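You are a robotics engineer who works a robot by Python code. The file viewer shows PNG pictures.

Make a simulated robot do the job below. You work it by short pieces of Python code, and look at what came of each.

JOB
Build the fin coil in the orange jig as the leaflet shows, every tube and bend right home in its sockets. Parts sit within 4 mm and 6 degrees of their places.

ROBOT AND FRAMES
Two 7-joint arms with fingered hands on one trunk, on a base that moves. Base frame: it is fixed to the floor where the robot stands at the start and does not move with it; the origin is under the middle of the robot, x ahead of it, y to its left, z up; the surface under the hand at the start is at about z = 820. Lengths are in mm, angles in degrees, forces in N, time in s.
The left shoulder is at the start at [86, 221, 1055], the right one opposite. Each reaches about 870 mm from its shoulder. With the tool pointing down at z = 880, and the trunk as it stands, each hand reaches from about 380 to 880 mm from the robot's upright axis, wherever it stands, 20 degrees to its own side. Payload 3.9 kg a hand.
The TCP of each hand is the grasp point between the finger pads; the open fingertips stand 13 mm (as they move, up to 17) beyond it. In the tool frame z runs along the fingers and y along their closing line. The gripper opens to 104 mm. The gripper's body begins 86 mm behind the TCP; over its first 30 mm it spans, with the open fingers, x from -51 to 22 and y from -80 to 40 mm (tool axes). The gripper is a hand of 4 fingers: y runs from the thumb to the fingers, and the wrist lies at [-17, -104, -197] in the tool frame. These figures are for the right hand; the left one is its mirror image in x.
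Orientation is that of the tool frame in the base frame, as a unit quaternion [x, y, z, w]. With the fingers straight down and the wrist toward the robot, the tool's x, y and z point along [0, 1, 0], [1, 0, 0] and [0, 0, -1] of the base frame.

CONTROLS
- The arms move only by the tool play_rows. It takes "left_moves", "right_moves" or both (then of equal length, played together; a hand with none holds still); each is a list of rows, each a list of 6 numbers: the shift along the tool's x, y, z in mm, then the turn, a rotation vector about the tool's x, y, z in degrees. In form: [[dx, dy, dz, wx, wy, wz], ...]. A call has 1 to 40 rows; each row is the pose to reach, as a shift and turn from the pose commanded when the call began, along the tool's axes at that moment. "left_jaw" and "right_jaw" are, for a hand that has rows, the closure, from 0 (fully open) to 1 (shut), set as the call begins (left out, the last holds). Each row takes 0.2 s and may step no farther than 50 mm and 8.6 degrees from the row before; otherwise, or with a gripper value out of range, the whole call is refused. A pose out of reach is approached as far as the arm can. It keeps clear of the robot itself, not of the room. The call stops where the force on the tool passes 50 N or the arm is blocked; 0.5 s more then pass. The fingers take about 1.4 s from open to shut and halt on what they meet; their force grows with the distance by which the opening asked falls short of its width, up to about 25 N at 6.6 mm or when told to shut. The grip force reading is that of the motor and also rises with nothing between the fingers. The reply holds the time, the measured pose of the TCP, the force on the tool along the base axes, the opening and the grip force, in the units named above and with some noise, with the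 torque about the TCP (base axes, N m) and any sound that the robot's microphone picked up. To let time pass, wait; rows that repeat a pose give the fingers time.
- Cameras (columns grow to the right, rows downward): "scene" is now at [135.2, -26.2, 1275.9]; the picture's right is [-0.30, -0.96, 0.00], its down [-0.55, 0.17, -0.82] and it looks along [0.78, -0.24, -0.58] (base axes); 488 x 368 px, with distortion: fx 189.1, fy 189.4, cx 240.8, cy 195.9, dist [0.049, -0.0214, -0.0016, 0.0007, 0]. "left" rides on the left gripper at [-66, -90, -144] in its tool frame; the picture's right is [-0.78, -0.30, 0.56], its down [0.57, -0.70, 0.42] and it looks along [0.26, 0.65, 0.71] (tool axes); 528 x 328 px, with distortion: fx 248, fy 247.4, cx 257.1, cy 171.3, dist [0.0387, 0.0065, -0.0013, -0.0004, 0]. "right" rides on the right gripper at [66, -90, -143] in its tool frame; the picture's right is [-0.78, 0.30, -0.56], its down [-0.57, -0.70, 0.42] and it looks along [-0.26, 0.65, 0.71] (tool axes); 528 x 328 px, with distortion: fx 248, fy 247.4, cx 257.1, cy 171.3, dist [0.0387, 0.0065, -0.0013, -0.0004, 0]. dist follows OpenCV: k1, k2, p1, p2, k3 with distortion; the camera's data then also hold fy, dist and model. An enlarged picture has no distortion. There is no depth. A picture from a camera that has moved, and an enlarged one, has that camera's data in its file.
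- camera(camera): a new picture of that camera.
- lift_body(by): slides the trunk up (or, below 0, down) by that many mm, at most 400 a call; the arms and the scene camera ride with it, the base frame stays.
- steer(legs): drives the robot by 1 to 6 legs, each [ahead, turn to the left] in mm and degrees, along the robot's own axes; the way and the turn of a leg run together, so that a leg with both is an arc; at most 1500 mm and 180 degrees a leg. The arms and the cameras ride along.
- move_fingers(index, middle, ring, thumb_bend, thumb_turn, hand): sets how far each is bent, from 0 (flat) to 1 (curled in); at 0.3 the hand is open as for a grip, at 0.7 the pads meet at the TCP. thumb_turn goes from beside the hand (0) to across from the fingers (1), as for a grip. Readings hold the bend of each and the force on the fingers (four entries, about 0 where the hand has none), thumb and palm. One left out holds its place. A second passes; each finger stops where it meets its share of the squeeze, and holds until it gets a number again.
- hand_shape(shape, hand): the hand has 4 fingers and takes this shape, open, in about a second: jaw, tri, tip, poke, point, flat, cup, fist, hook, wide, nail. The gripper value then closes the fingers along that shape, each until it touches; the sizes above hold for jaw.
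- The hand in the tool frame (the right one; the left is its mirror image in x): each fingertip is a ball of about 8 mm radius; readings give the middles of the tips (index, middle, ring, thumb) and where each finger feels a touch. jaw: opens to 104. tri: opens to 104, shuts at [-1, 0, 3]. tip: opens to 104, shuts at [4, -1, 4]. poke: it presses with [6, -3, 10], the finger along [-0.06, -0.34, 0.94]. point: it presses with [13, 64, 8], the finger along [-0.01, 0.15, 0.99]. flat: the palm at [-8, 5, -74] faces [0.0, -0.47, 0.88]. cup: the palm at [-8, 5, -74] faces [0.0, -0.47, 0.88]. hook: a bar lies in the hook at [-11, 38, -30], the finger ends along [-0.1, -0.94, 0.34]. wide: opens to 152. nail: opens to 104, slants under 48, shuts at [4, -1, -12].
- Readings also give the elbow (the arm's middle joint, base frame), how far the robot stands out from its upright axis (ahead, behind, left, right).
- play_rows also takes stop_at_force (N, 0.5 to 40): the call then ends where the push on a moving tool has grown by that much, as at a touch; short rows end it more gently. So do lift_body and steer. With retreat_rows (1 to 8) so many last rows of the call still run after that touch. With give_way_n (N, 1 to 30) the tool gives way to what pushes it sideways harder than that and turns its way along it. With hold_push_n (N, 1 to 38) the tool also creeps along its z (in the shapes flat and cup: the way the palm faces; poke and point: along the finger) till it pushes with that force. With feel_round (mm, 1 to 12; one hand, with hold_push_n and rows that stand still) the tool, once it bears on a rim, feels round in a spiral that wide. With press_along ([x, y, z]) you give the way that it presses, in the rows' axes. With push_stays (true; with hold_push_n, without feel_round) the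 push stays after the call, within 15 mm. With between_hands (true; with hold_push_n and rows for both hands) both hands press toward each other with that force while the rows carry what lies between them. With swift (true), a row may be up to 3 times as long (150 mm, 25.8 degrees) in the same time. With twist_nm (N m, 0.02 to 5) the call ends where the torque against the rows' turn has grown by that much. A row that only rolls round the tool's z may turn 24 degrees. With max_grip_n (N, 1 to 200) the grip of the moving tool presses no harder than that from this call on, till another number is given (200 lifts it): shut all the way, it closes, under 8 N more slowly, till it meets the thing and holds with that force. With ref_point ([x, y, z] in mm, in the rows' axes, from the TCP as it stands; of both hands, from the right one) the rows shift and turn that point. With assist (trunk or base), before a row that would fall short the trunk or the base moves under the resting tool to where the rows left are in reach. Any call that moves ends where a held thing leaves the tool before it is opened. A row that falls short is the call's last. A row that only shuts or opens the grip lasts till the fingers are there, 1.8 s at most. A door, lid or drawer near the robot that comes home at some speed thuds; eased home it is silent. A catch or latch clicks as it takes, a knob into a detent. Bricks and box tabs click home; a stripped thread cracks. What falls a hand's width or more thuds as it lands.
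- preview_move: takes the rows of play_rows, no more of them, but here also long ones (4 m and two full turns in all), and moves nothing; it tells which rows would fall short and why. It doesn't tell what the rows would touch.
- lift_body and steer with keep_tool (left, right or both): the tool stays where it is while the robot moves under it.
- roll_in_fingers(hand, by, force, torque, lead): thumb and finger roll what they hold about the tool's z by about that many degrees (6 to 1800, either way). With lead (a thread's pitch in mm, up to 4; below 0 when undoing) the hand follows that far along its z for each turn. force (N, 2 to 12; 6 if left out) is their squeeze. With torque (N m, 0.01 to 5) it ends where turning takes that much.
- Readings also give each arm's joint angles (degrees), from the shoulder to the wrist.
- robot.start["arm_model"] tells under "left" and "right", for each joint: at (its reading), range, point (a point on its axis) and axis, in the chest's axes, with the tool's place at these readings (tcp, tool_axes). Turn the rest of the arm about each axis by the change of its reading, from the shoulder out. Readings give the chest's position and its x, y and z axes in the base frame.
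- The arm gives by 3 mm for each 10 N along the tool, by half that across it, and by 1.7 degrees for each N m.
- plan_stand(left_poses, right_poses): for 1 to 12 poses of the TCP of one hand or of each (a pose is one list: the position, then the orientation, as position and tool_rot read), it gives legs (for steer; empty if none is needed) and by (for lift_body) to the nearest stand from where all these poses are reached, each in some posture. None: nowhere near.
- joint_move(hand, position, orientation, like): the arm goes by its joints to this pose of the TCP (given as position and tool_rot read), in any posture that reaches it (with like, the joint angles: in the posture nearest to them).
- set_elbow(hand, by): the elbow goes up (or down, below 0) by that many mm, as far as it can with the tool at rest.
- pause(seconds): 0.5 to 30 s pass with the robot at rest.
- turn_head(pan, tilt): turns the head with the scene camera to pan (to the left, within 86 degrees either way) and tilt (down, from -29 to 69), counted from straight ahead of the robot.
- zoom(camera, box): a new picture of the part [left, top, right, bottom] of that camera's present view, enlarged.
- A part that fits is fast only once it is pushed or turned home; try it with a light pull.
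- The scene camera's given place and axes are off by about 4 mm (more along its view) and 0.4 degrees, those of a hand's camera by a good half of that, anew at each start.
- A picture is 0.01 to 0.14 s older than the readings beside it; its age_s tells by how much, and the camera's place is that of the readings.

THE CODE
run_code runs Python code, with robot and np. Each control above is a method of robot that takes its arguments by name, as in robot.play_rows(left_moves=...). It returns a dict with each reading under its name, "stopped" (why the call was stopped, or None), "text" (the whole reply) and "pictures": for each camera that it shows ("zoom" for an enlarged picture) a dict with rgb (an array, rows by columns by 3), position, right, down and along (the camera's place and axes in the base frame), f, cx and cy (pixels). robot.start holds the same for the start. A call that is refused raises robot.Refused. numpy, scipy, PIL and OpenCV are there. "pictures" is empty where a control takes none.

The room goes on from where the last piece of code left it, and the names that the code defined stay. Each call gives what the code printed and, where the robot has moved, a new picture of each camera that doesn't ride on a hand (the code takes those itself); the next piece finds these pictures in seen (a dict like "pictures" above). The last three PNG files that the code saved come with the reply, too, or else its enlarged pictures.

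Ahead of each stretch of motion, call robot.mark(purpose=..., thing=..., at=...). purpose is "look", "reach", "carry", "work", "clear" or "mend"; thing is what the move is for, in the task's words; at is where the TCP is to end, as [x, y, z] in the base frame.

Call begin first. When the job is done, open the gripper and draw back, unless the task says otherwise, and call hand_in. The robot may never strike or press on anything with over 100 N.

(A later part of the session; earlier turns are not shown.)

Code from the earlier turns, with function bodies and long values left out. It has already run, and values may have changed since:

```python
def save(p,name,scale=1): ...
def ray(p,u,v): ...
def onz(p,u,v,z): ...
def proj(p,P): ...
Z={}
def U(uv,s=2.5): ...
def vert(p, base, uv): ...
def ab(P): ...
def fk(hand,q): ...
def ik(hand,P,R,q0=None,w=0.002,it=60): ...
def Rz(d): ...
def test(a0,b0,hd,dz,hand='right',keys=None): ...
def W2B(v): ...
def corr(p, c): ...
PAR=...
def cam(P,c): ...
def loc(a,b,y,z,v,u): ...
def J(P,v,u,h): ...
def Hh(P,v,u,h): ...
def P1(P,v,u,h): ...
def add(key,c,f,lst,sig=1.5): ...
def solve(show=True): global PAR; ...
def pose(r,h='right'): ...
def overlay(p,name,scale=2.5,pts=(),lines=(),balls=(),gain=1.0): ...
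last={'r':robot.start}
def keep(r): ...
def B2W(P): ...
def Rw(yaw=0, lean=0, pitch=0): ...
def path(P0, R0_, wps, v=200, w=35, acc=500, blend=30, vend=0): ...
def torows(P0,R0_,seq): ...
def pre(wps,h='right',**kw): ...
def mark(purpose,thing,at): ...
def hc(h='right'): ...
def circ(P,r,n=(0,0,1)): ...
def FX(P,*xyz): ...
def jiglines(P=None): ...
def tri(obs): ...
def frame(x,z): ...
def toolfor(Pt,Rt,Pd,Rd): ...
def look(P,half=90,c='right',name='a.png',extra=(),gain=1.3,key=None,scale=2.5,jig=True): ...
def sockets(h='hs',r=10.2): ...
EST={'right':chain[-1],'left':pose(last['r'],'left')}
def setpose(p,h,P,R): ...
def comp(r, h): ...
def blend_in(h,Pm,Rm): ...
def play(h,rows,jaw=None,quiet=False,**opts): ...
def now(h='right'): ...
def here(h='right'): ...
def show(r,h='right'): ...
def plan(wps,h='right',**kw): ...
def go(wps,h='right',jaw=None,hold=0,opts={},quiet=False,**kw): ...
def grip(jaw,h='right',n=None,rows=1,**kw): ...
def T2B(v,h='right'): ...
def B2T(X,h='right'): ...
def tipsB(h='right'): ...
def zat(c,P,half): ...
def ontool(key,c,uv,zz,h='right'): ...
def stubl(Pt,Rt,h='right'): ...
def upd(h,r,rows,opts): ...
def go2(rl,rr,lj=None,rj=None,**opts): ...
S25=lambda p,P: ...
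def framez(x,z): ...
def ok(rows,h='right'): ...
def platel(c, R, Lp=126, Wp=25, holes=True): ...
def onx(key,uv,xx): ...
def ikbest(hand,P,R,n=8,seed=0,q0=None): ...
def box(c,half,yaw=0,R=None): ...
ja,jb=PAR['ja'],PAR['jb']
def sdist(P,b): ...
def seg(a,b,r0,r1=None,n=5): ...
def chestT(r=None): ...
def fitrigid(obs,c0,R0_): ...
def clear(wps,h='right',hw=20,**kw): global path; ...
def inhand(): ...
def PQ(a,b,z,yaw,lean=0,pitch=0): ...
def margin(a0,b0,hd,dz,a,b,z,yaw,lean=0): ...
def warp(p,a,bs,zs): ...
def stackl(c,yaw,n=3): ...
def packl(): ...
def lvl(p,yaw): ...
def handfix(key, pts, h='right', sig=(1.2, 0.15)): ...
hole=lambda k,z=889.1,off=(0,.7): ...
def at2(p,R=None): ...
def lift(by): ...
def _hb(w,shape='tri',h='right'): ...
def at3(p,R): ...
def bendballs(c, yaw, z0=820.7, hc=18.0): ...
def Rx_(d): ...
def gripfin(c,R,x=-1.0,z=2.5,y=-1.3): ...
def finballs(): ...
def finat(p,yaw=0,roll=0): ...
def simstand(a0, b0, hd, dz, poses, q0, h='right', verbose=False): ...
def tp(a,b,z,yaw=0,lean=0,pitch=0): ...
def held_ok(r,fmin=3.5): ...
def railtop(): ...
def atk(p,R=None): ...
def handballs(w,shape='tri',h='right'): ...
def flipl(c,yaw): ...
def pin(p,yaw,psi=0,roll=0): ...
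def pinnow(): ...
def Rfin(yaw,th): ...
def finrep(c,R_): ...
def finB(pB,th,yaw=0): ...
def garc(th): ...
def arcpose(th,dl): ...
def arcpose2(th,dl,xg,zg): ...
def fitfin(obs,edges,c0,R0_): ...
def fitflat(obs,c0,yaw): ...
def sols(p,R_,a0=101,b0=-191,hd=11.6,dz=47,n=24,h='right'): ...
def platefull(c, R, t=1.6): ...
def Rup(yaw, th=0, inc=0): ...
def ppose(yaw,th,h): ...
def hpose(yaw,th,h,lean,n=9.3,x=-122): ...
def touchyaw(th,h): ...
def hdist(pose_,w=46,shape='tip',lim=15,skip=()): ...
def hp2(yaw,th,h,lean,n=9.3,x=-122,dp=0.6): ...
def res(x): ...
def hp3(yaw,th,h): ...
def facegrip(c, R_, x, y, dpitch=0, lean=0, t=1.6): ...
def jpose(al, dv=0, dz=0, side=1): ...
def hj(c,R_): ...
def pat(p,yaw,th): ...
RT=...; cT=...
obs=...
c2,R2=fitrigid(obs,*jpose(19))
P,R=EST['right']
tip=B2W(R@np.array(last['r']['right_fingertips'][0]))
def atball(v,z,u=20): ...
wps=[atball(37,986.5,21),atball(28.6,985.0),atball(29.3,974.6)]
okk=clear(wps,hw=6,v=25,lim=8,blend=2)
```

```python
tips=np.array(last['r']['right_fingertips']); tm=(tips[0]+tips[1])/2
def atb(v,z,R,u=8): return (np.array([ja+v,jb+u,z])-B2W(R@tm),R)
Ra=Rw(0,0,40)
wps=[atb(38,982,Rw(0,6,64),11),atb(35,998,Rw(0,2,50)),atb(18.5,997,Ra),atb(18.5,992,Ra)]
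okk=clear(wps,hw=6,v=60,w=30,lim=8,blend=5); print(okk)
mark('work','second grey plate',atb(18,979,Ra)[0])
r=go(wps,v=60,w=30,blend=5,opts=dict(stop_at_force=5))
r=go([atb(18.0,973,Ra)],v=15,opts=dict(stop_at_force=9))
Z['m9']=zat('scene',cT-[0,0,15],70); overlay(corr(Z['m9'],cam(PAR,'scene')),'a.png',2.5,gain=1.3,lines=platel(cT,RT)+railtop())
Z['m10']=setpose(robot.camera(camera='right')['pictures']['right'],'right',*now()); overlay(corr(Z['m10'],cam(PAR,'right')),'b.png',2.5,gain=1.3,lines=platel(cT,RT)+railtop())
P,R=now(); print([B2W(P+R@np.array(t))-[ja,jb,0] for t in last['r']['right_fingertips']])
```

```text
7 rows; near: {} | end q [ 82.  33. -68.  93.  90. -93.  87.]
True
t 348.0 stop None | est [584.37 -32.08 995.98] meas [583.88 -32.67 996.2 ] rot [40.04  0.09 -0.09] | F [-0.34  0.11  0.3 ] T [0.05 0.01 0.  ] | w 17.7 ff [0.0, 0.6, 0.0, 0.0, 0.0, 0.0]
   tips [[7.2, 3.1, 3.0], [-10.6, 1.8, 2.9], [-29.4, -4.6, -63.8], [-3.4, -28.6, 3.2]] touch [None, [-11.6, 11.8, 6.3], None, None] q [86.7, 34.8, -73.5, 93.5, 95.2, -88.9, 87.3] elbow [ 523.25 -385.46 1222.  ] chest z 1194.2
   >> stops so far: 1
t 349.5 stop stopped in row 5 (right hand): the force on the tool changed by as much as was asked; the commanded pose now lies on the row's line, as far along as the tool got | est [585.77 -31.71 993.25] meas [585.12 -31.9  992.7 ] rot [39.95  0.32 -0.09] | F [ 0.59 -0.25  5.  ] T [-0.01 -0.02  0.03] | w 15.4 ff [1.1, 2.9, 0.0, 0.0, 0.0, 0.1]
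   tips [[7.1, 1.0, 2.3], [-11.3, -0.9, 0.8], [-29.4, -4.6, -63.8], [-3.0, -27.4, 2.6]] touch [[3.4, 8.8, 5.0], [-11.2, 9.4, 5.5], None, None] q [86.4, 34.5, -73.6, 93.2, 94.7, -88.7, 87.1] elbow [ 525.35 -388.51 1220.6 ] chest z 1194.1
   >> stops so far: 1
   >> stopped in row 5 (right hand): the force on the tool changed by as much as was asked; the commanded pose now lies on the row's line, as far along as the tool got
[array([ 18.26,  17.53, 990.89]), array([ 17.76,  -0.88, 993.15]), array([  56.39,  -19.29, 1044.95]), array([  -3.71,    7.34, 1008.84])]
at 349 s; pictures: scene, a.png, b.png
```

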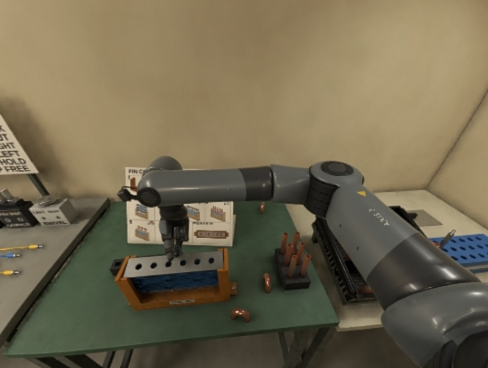

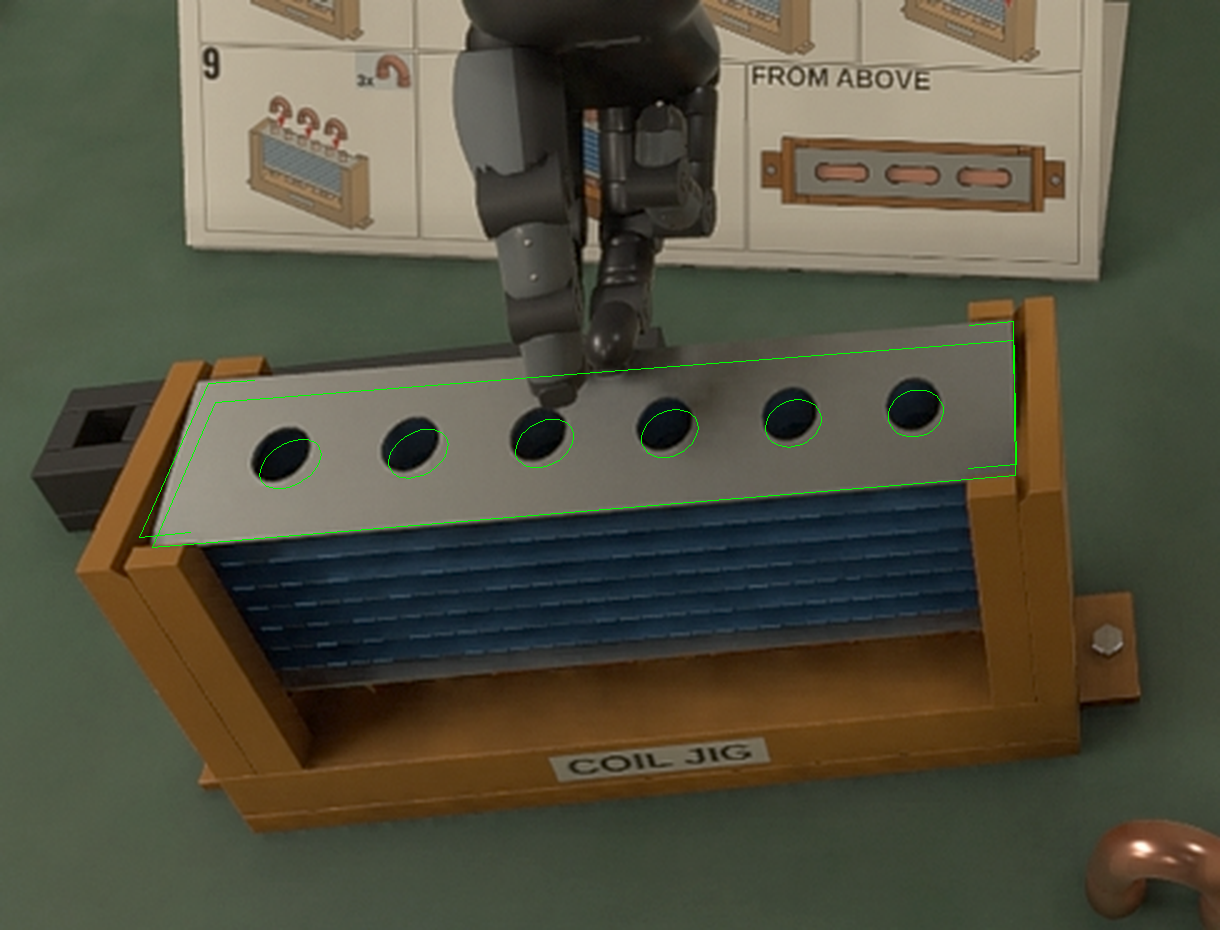

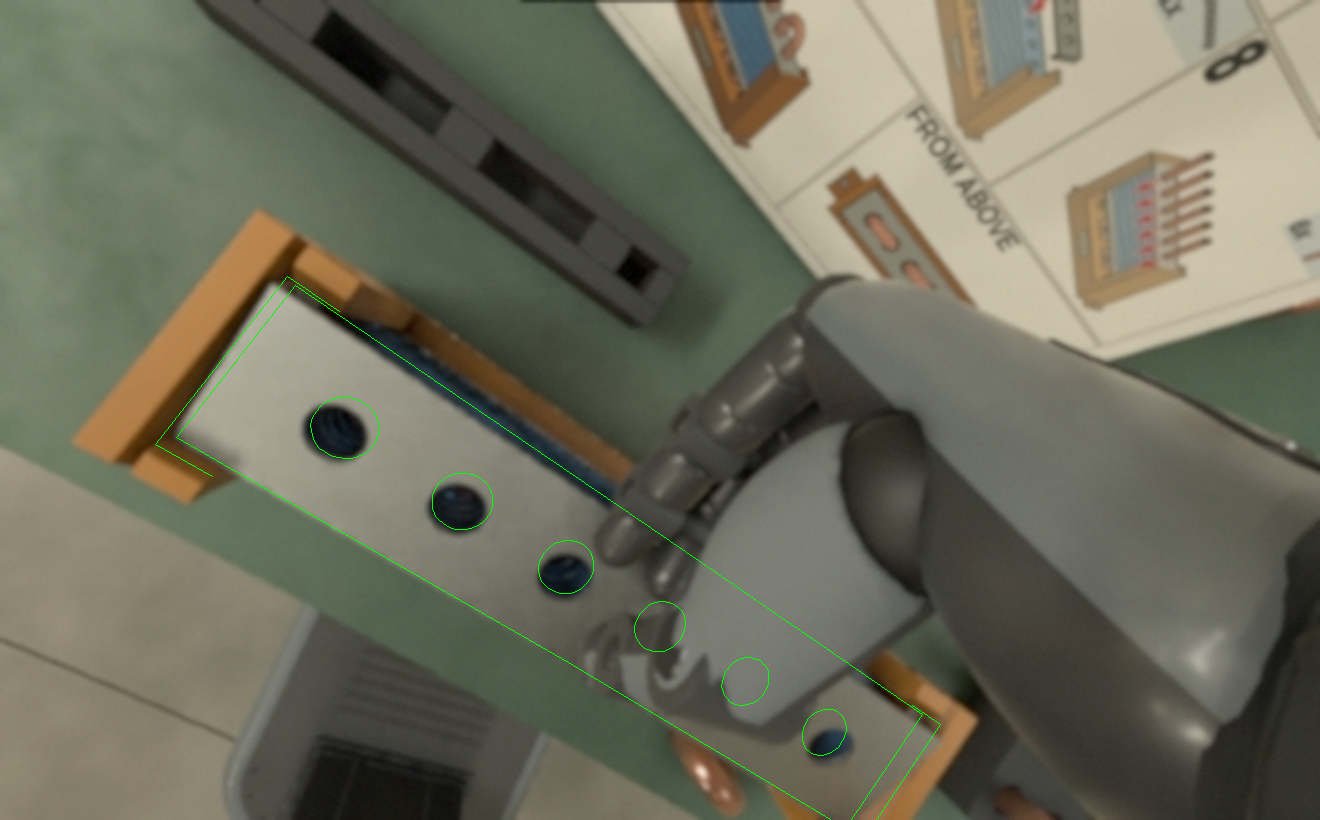

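```python
Z['n1']=zat('right',W2B([ja,jb+120,972]),55); overlay(corr(Z['n1'],cam(PAR,'right')),'a.png',2.5,gain=1.6)
Z['n2']=zat('scene',W2B([ja,jb+120,972]),17); overlay(corr(Z['n2'],cam(PAR,'scene')),'b.png',2.5,gain=1.6)
Z['n3']=zat('scene',W2B([ja,jb-120,972]),17); overlay(corr(Z['n3'],cam(PAR,'scene')),'c.png',2.5,gain=1.6)
print({k:round(v,2) for k,v in PAR.items()})
```

```text
{'ja': np.float64(566.8), 'jb': np.float64(-42.13), 'jy': np.float64(-0.04), 'zt': np.float64(821.57), 'W': np.float64(35.75), 'Lh': np.float64(139.81), 'H1': np.float64(36.72), 'H2': np.float64(156.26), 'sw': np.float64(8.47), 'ri': np.float64(112.28), 'wi': np.float64(126.45), 'rw': np.float64(26.35), 'P': np.float64(37.9), 'ha': np.float64(676.73), 'hb': np.float64(94.4), 'hy': np.float64(2.55), 'hs': np.float64(52.39), 'pa': np.float64(659.63), 'pb': np.float64(-171.35), 'py': np.float64(-0.09), 'ph': np.float64(11.5), 'pL': np.float64(125.73), 'pW': np.float64(24.91), 'scene0': np.float64(-0.45), 'scene1': np.float64(1.45), 'scene2': np.float64(-2.41), 'scene3': np.float64(0.02), 'scene4': np.float64(-0.21), 'scene5': np.float64(0.02), 'right0': np.float64(-0.71), 'right1': np.float64(-0.64), 'right2': np.float64(2.82), 'right3': np.float64(-0.07), 'right4': np.float64(-0.04), 'right5': np.float64(-0.02), 'left0': np.float64(-1.77), 'left1': np.float64(0.92), 'left2': np.float64(-2.23), 'left3': np.float64(-0.04), 'left4': np.float64(-0.05), 'left5': np.float64(-0.03)}
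at 349 s; pictures: a.png, b.png, c.png
```

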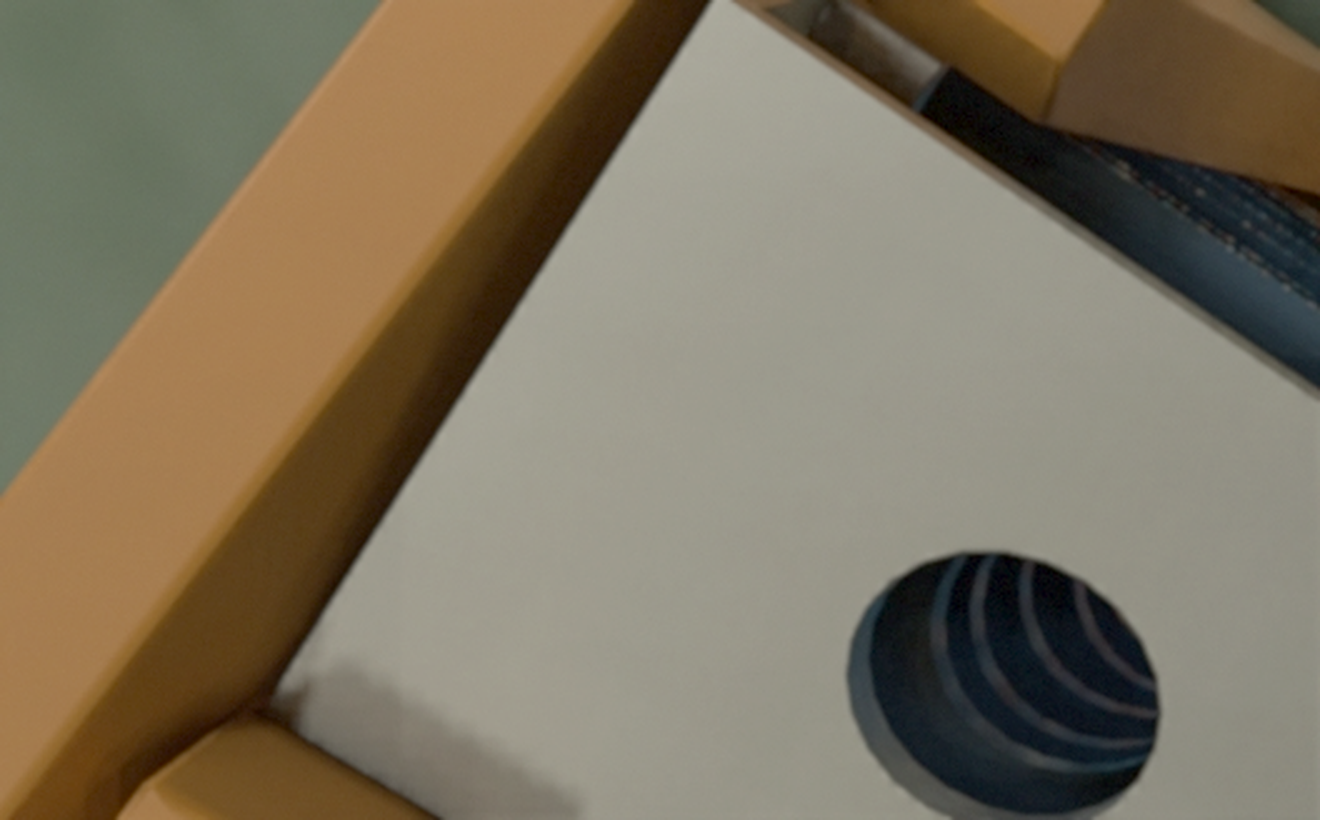

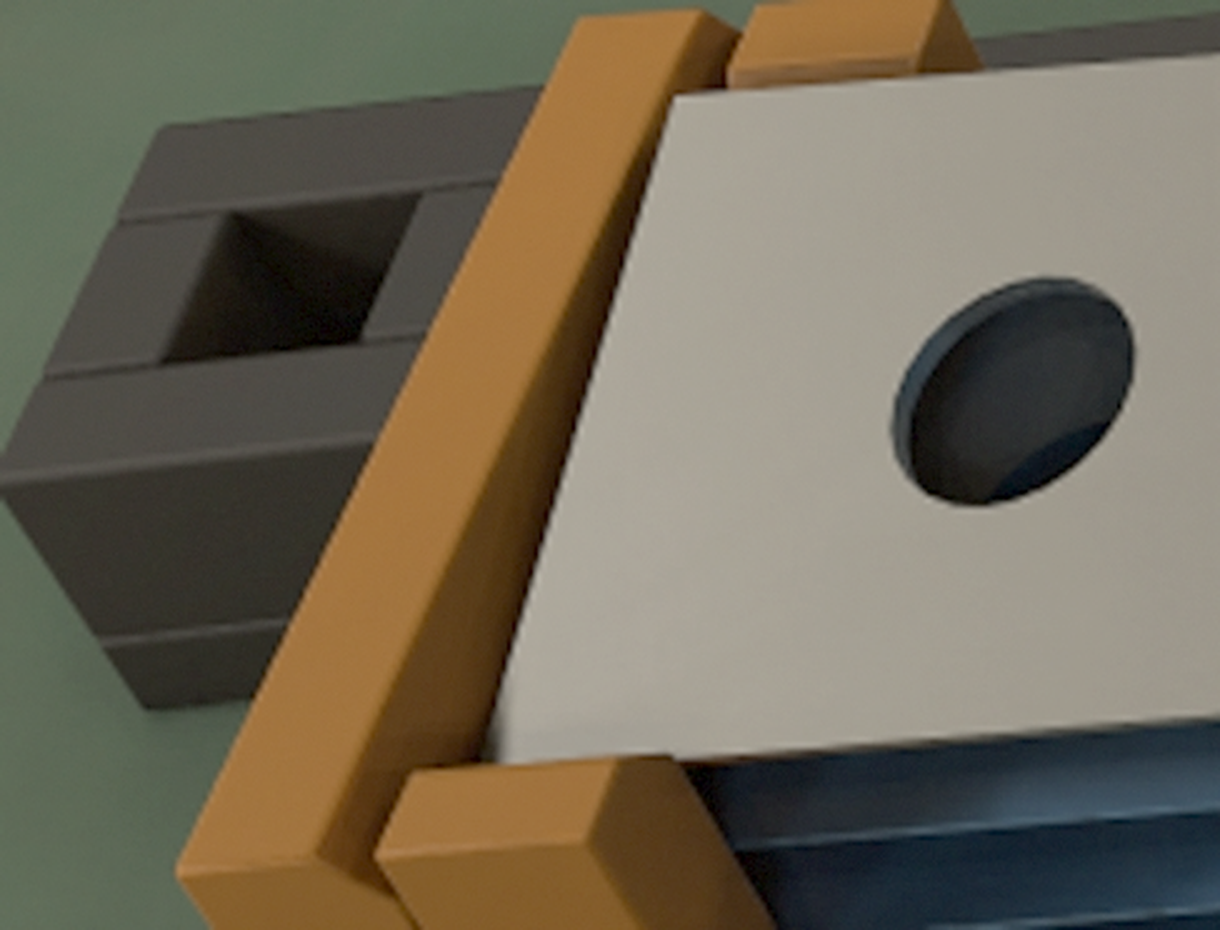

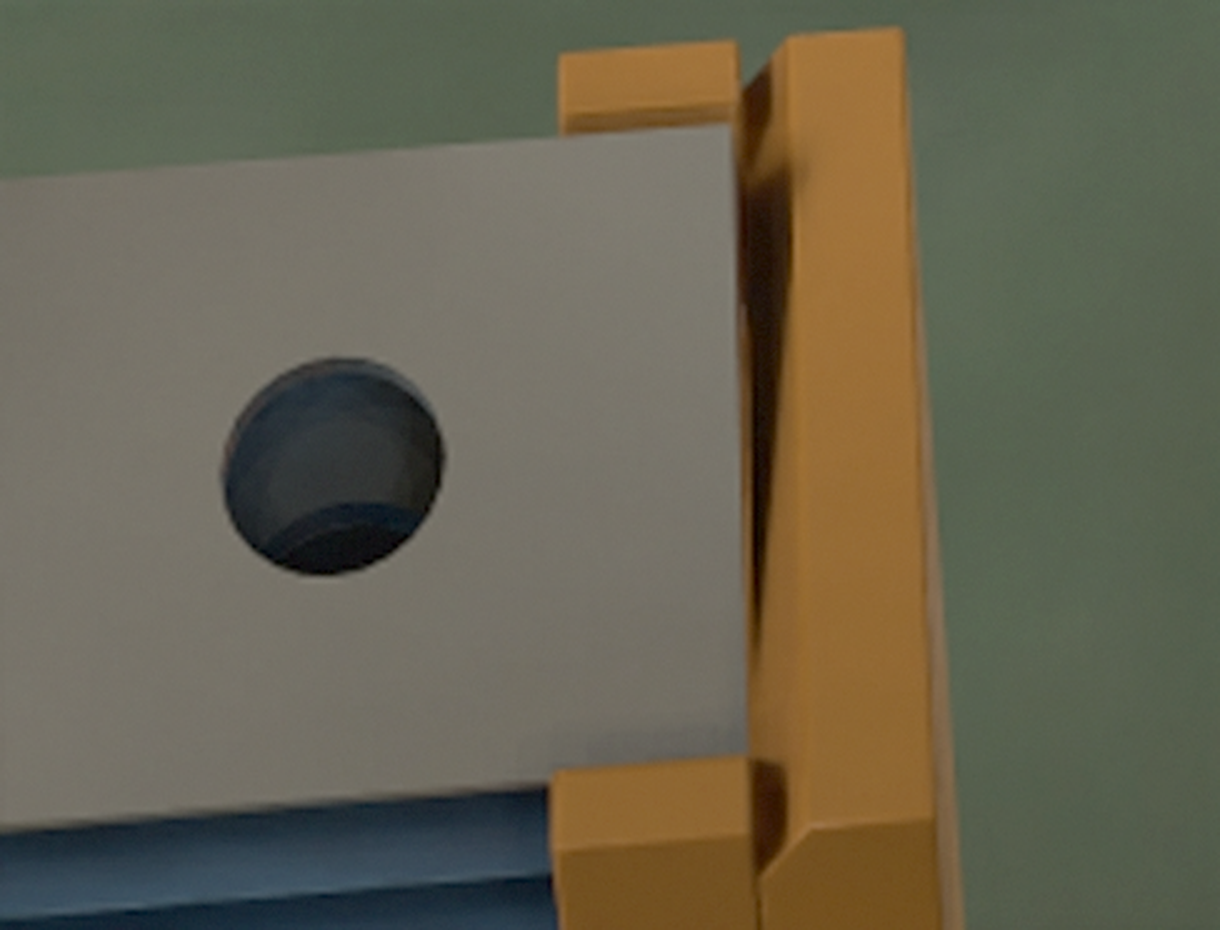

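```python
cJ=W2B([ja-1.3,jb+0.2,976.5]); RJ=Rw(0,0,-16)
tg,Rg=gripfin(cJ,RJ,x=-1.0,y=-0.7,z=1.5); upg=B2W(-Rg[:,2])
P,R=EST['right']
r=go([(here()+[0,0,14],R)],v=80,quiet=True)
wps=[(np.array([572,-39,1020.]),Rw(0,0,15)),(tg+upg*28,Rg),(tg+upg*4,Rg)]
okk=clear(wps,hw=40,v=90,w=40,lim=12); print(okk)
mark('mend','second grey plate',tg)
r=go(wps,jaw=0.38,v=90,w=40,opts=dict(max_grip_n=6))
P,R=now(); balls=[(P+R@np.array(r['right_fingertips'][i]),8) for i in (0,1,3)]
Z['n4']=zat('scene',cT,60); overlay(corr(Z['n4'],cam(PAR,'scene')),'a.png',2.5,gain=1.3,lines=platel(cJ,RJ),balls=balls)
Z['n5']=setpose(robot.camera(camera='right')['pictures']['right'],'right',*now()); overlay(corr(Z['n5'],cam(PAR,'right')),'b.png',2.5,gain=1.3,lines=platel(cJ,RJ),balls=balls)
```

```text
10 rows; near: {('coil', 'thumb'): (9.0, 9)} | end q [ 95.  34. -99. 126.  40. -98. 130.]
True
t 352.7 stop None | est [564.34 -40.99 981.91] meas [564.25 -40.8  981.5 ] rot [-16.72  -0.09   0.07] | F [-0.16  0.58  0.  ] T [ 0.01 -0.02 -0.02] | w 63.7 ff [0.1, 0.1, 0.1, 0.0, 0.0, 0.0]
   tips [[10.4, 39.7, 3.6], [-10.3, 41.1, 4.2], [-30.0, -7.2, -54.1], [-0.9, -40.7, 2.9]] touch None q [95.1, 33.6, -99.1, 126.1, 40.3, -98.4, 129.8] elbow [ 521.76 -372.06 1253.  ] chest z 1194.4
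   >> stops so far: 1
at 353 s; pictures: scene, a.png, b.png
```

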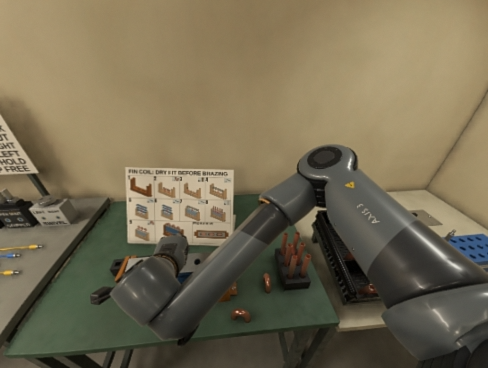

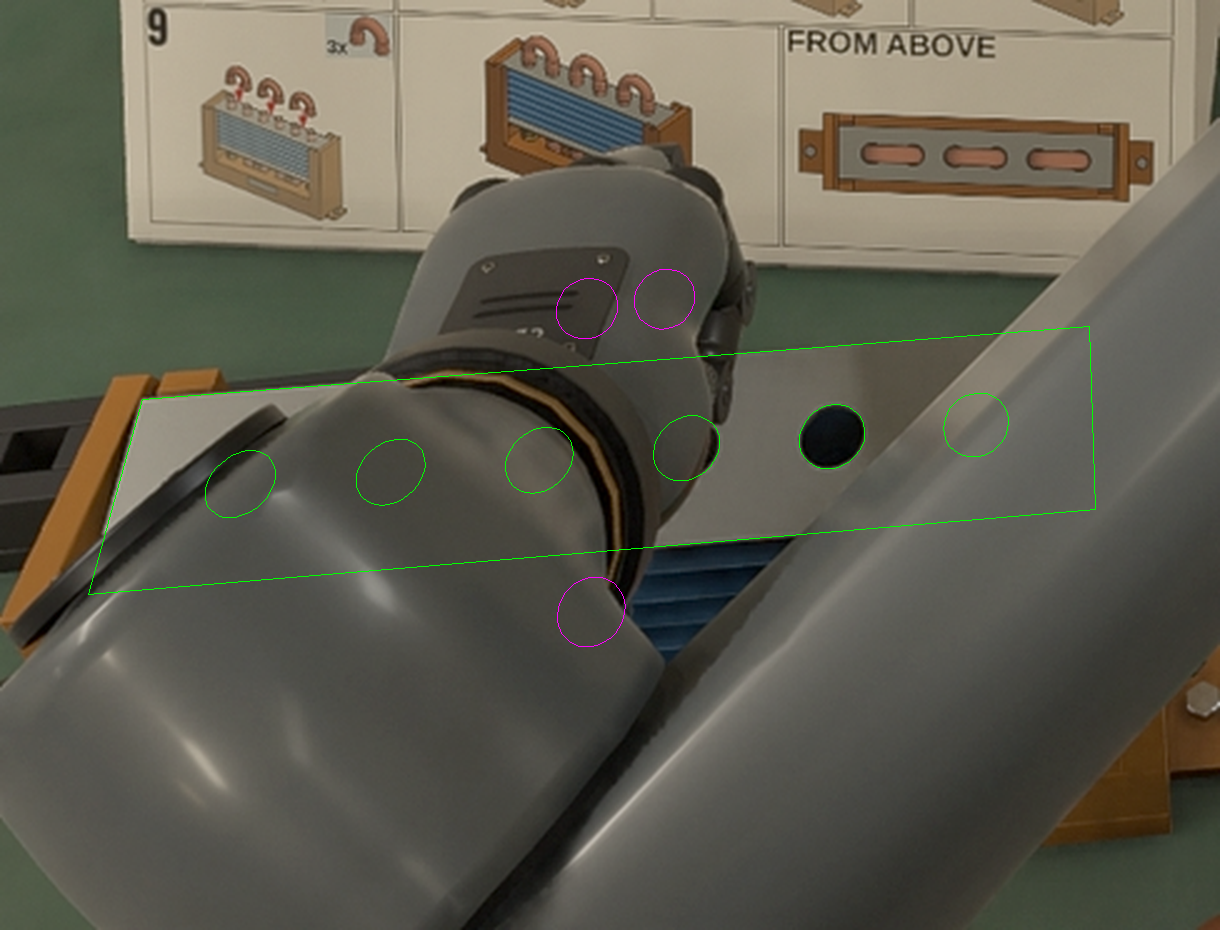

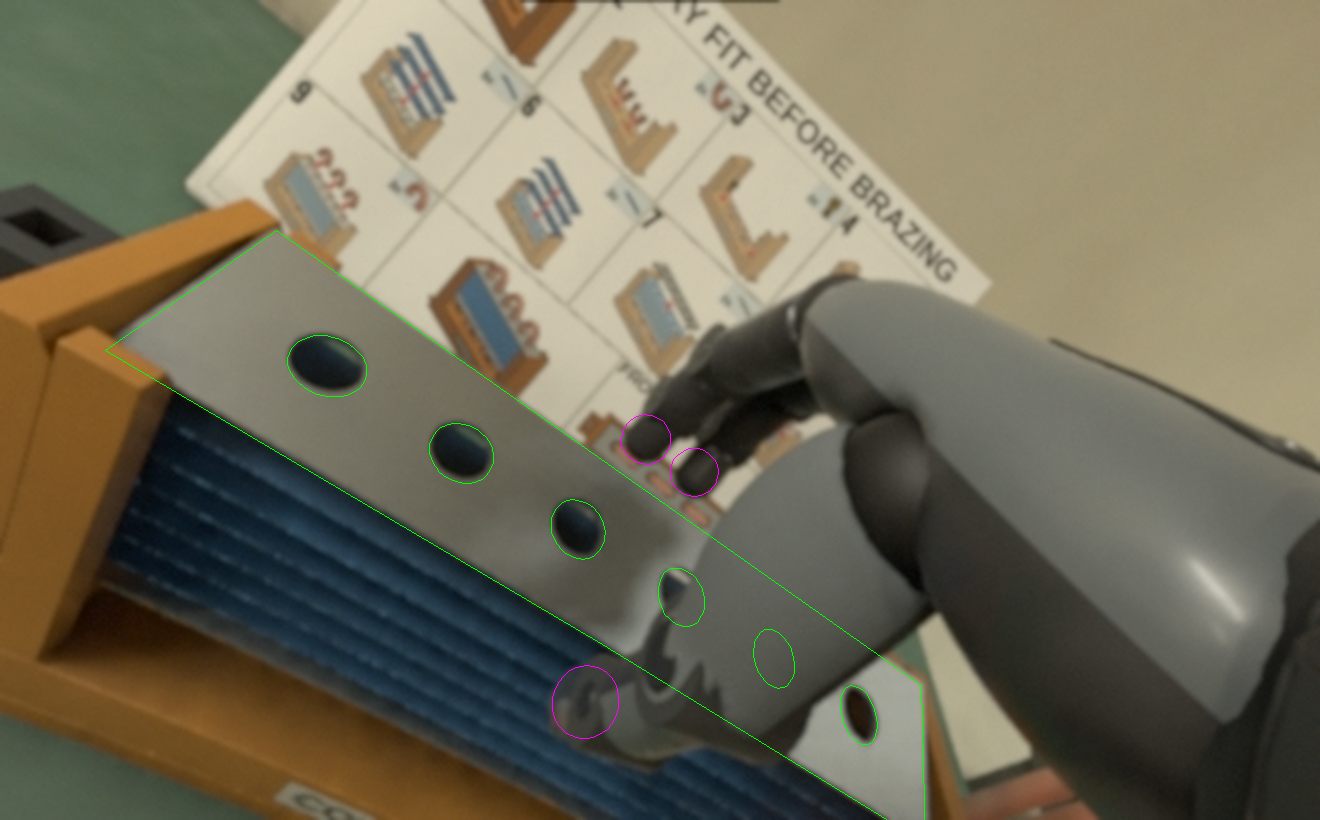

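```python
r=go([(tg,Rg)],v=25,quiet=True)
r=grip(0.62,n=6,rows=6)
print(held_ok(r,4))
if r['right_touch'] is not None and r['right_finger forces'][4]>3.5:
    P,R=now(); PtP=R.T@(cJ-P); RtP=R.T@RJ; Fr=cJ+RJ@np.array([0,25,11.57]); print(B2W(Fr))
    def lev(al,dz,dv=0): R_=Rw(0,0,-al); return hj(Fr+W2B([dv,0,dz])-R_@np.array([0,25,11.57]),R_)
    mark('mend','second grey plate',(ja,jb,972))
    r=go([lev(8,1.0,-0.1),lev(0,1.2,-0.8)],v=25,w=15,opts=dict(stop_at_force=8))
    Z['n6']=setpose(robot.camera(camera='right')['pictures']['right'],'right',*now()); overlay(corr(Z['n6'],cam(PAR,'right')),'b.png',2.5,gain=1.3,lines=platel(*inhand())+railtop())
    print(B2W(inhand()[0]))
```

```text
t 355.7 stop None | est [565.58 -41.38 977.98] meas [565.37 -41.11 977.7 ] rot [-16.66  -0.15   0.12] | F [ 0.11 -0.11  0.04] T [-0.   -0.03 -0.05] | w 45.4 ff [2.9, 3.1, 0.0, 0.1, 5.8, 0.1]
   tips [[9.8, 29.3, 3.6], [-10.9, 30.9, 4.4], [-30.6, -6.8, -63.6], [0.3, -32.2, 2.8]] touch [[10.4, 23.5, 3.6], [-11.8, 24.5, 3.0], None, [0.0, -26.4, 1.2]] q [94.7, 33.3, -99.5, 125.6, 39.8, -98.2, 129.9] elbow [ 523.37 -370.78 1248.6 ] chest z 1194.4
   >> stops so far: 1
True
[592.73 -41.93 972.27]
t 357.5 stop stopped in row 6 (right hand): the held thing left the tool; the commanded pose is now the measured one | est [566.74 -39.16 986.2 ] meas [565.98 -39.58 987.1 ] rot [-3.12 -0.06 -0.25] | F [-1.01  0.65 -0.3 ] T [-0.   -0.03 -0.02] | w 40.2 ff [0.1, 0.1, 0.1, 0.0, 0.7, 0.0]
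   tips [[9.1, 27.4, 3.9], [-11.1, 27.2, 4.3], [-30.2, -7.3, -53.5], [-1.5, -31.8, 3.1]] touch [None, None, None, [-1.3, -24.2, 3.0]] q [93.1, 38.0, -91.5, 123.6, 52.5, -90.8, 120.7] elbow [ 521.46 -393.86 1251.2 ] chest z 1197.7
   >> stops so far: 1
   >> stopped in row 6 (right hand): the held thing left the tool; the commanded pose is now the measured one
[566.33 -39.7  984.77]
at 358 s; pictures: scene, b.png
```

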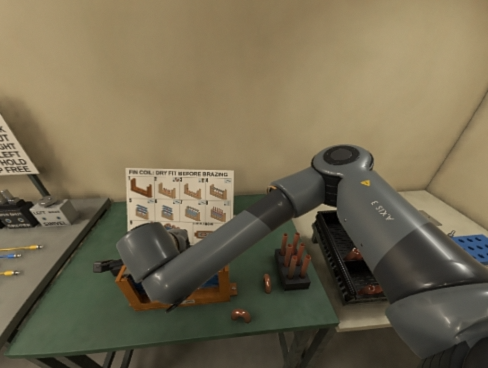

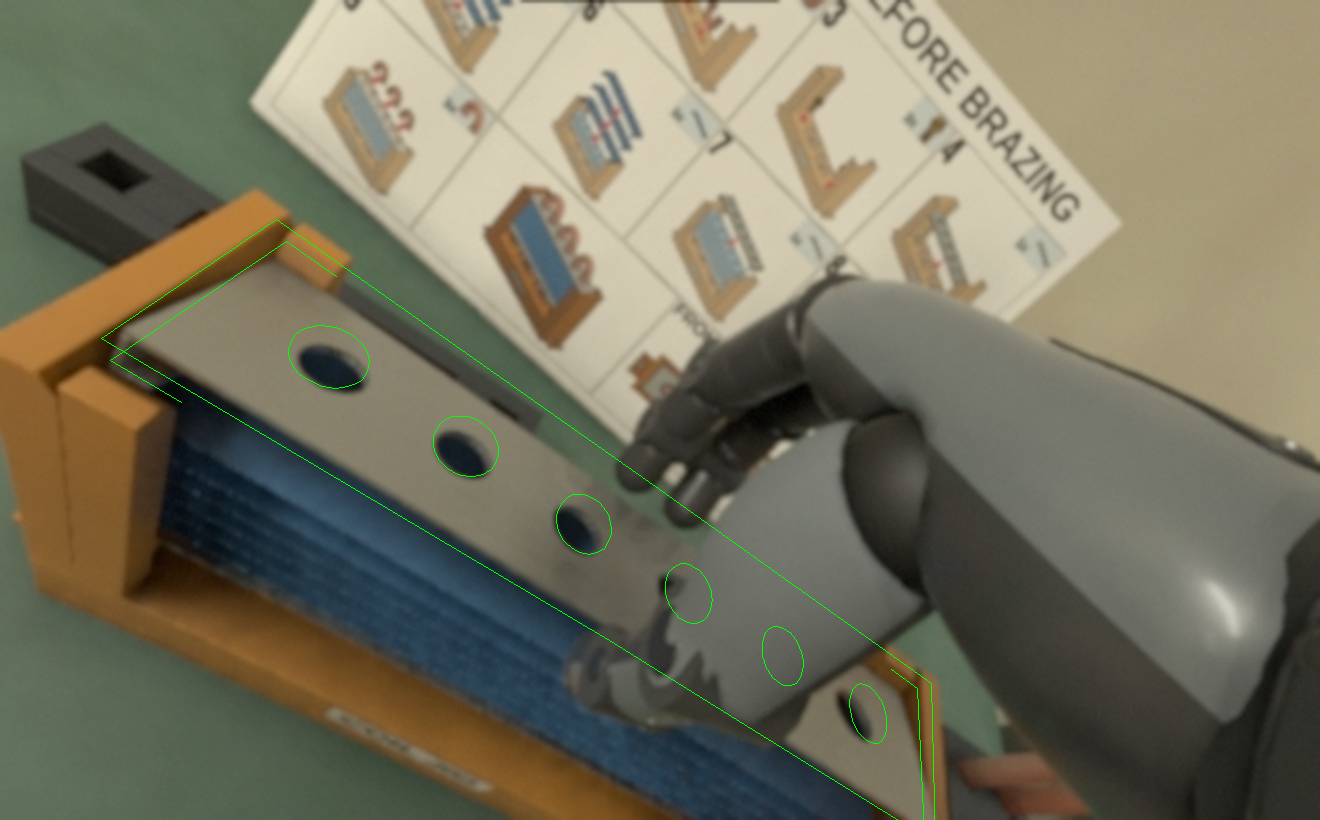

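```python
Z['n7']=zat('right',W2B([ja-10,jb+118,974]),50)
Z['n8']=zat('scene',W2B([ja,jb-118,972]),20)
obs=[('n6','right',uv,pt) for uv,pt in (((331,368),(95,0,0)),((462,453),(57,0,0)),((576,526),(19,0,0)),((858,716),(-95,0,0)),((118,332),(126,-25,0)))]
c2,R2=fitrigid(obs,W2B([ja,jb,976]),Rw(0,0,14)); print(np.degrees(np.arccos(-R2[2,2])))
for pt in ((126,25,11.57),(-126,25,11.57),(126,-25,11.57),(-126,-25,11.57),(126,25,0),(-126,25,0),(0,-25,0)): print(pt,B2W(c2+R2@np.array(pt))-[ja,jb,0])
P,R=now(); print([B2W(P+R@np.array(t))-[ja,jb,0] for t in last['r']['right_fingertips']], B2W(P+R@np.array(last['r']['right_touch'][3]))-[ja,jb,0])
overlay(corr(Z['n7'],cam(PAR,'right')),'a.png',2.5,gain=1.6,lines=platefull(c2,R2)[:1]+platefull(c2,R2)[7:]); overlay(corr(Z['n8'],cam(PAR,'scene')),'b.png',2.5,gain=1.6,lines=platefull(c2,R2))
```

```text
rms px 0.671964896338343
13.027037624684572
(126, 25, 11.57) [ 23.86 127.61 959.47]
(-126, 25, 11.57) [  21.49 -124.34  964.06]
(126, -25, 11.57) [-24.86 128.27 970.7 ]
(-126, -25, 11.57) [ -27.22 -123.68  975.29]
(126, 25, 0) [ 26.46 127.79 970.74]
(-126, 25, 0) [  24.1  -124.16  975.33]
(0, -25, 0) [-23.44   2.48 984.27]
[array([ 27.47,  12.18, 983.78]), array([ 27.38,  -8.02, 983.4 ]), array([ -10.13,  -27.22, 1039.26]), array([-31.64,   1.32, 981.37])] [-24.06   1.56 981.89]
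at 358 s; pictures: a.png, b.png
```

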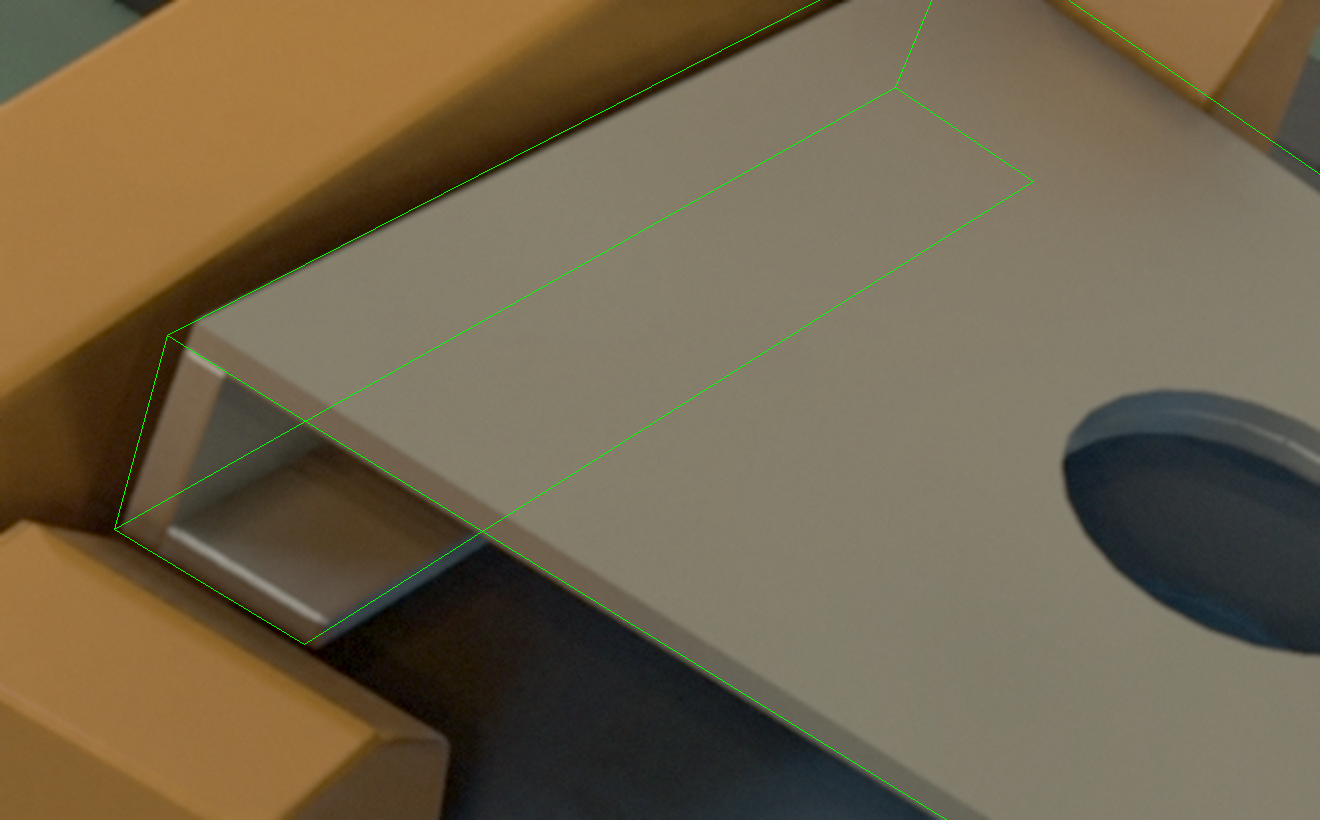

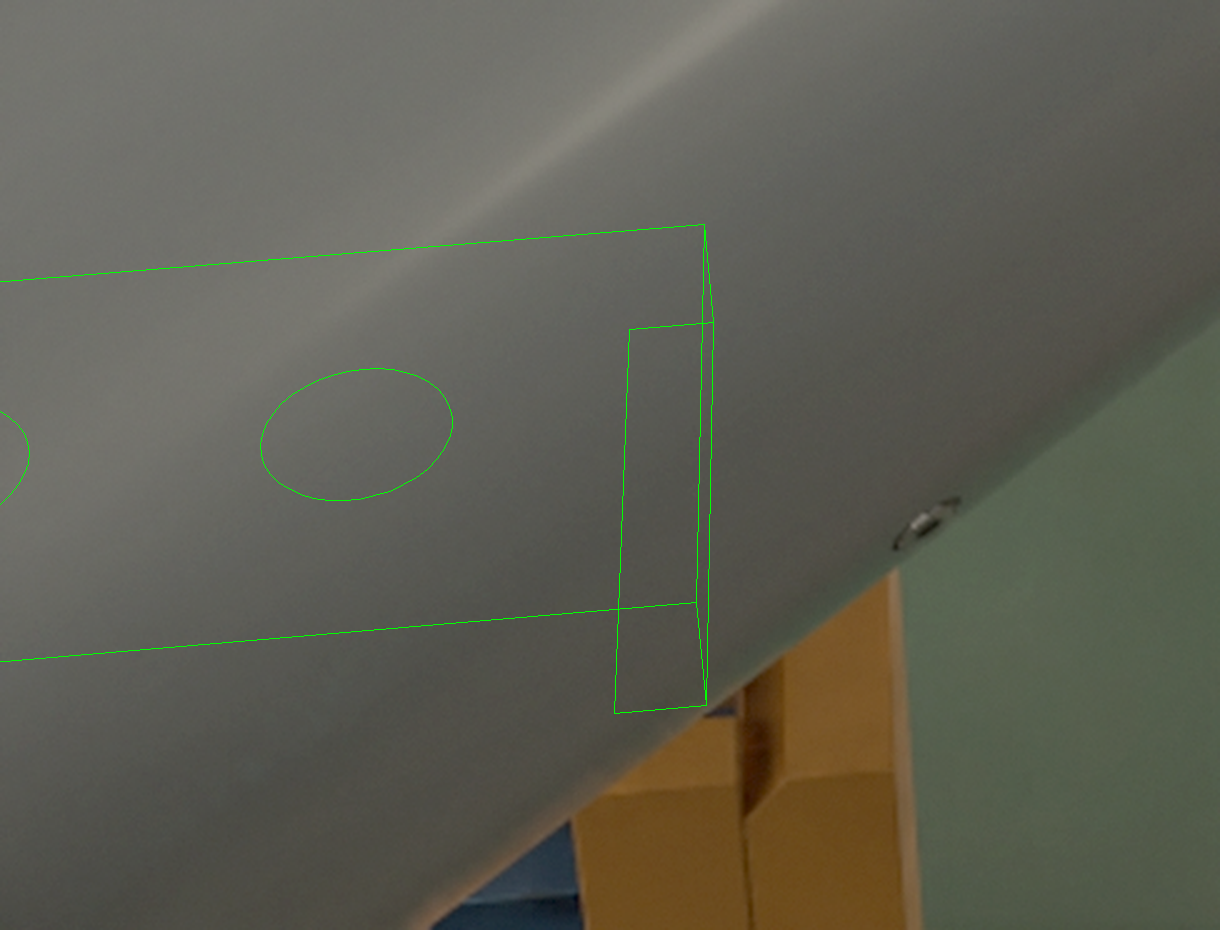

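```python
RJ=Rw(0,0,15); cJ=W2B([ja+25.4,jb+0.2,969.8])-RJ@np.array([0,25,0]); print(B2W(cJ)-[ja,jb,0])
Rg=Rw(0,0,9.7); tg=np.array([ja+1.25,jb+1.0,969.65])-B2W(Rg@np.array([-0.3,-0.8,3.5]))
print(tg,Rg.T@(cJ-W2B(tg)))
mark('mend','second grey plate',tg)
r=grip(0.42,rows=1,quiet=True)
print(clear([(tg,Rg)],hw=38,v=40,w=25,lim=12))
r=go([(tg,Rg)],v=40,w=25,opts=dict(stop_at_force=3))
P,R=now(); balls=[(P+R@np.array(r['right_fingertips'][i]),8) for i in (0,1,3)]; print([B2W(b[0])-[ja,jb,0] for b in balls])
Z['n9']=setpose(robot.camera(camera='right')['pictures']['right'],'right',*now()); overlay(corr(Z['n9'],cam(PAR,'right')),'b.png',2.5,gain=1.3,lines=platel(cJ,RJ),balls=balls)
Z['n10']=zat('scene',cT,65); overlay(corr(Z['n10'],cam(PAR,'scene')),'a.png',2.5,gain=1.3,lines=platel(cJ,RJ),balls=balls)
```

```text
[  1.25   0.2  976.27]
[569.43 -40.83 972.97] [-1.1  -1.91 -3.03]
3 rows; near: {('coil', 'index'): (7.0, 2), ('coil', 'middle'): (7.0, 2)} | end q [ 90.  39. -87. 118.  64. -85. 112.]
True
t 359.4 stop None | est [569.7  -41.92 973.01] meas [570.3  -43.46 973.2 ] rot [9.61 0.03 0.04] | F [-0.35  1.25 -0.1 ] T [ 0.03 -0.    0.  ] | w 59.5 ff [0.1, 0.0, 0.1, 0.0, 0.1, 0.1]
   tips [[10.6, 37.9, 3.8], [-10.9, 38.1, 3.6], [-30.2, -7.3, -53.5], [0.3, -39.1, 2.5]] touch None q [89.8, 39.7, -86.7, 118.6, 63.3, -85.5, 112.4] elbow [ 520.51 -405.25 1240.8 ] chest z 1196.6
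   >> stops so far: 1
[array([ 39.64,  10.78, 962.94]), array([ 39.85, -10.72, 963.09]), array([-36.07,   0.53, 977.07])]
at 359 s; pictures: scene, b.png, a.png
```

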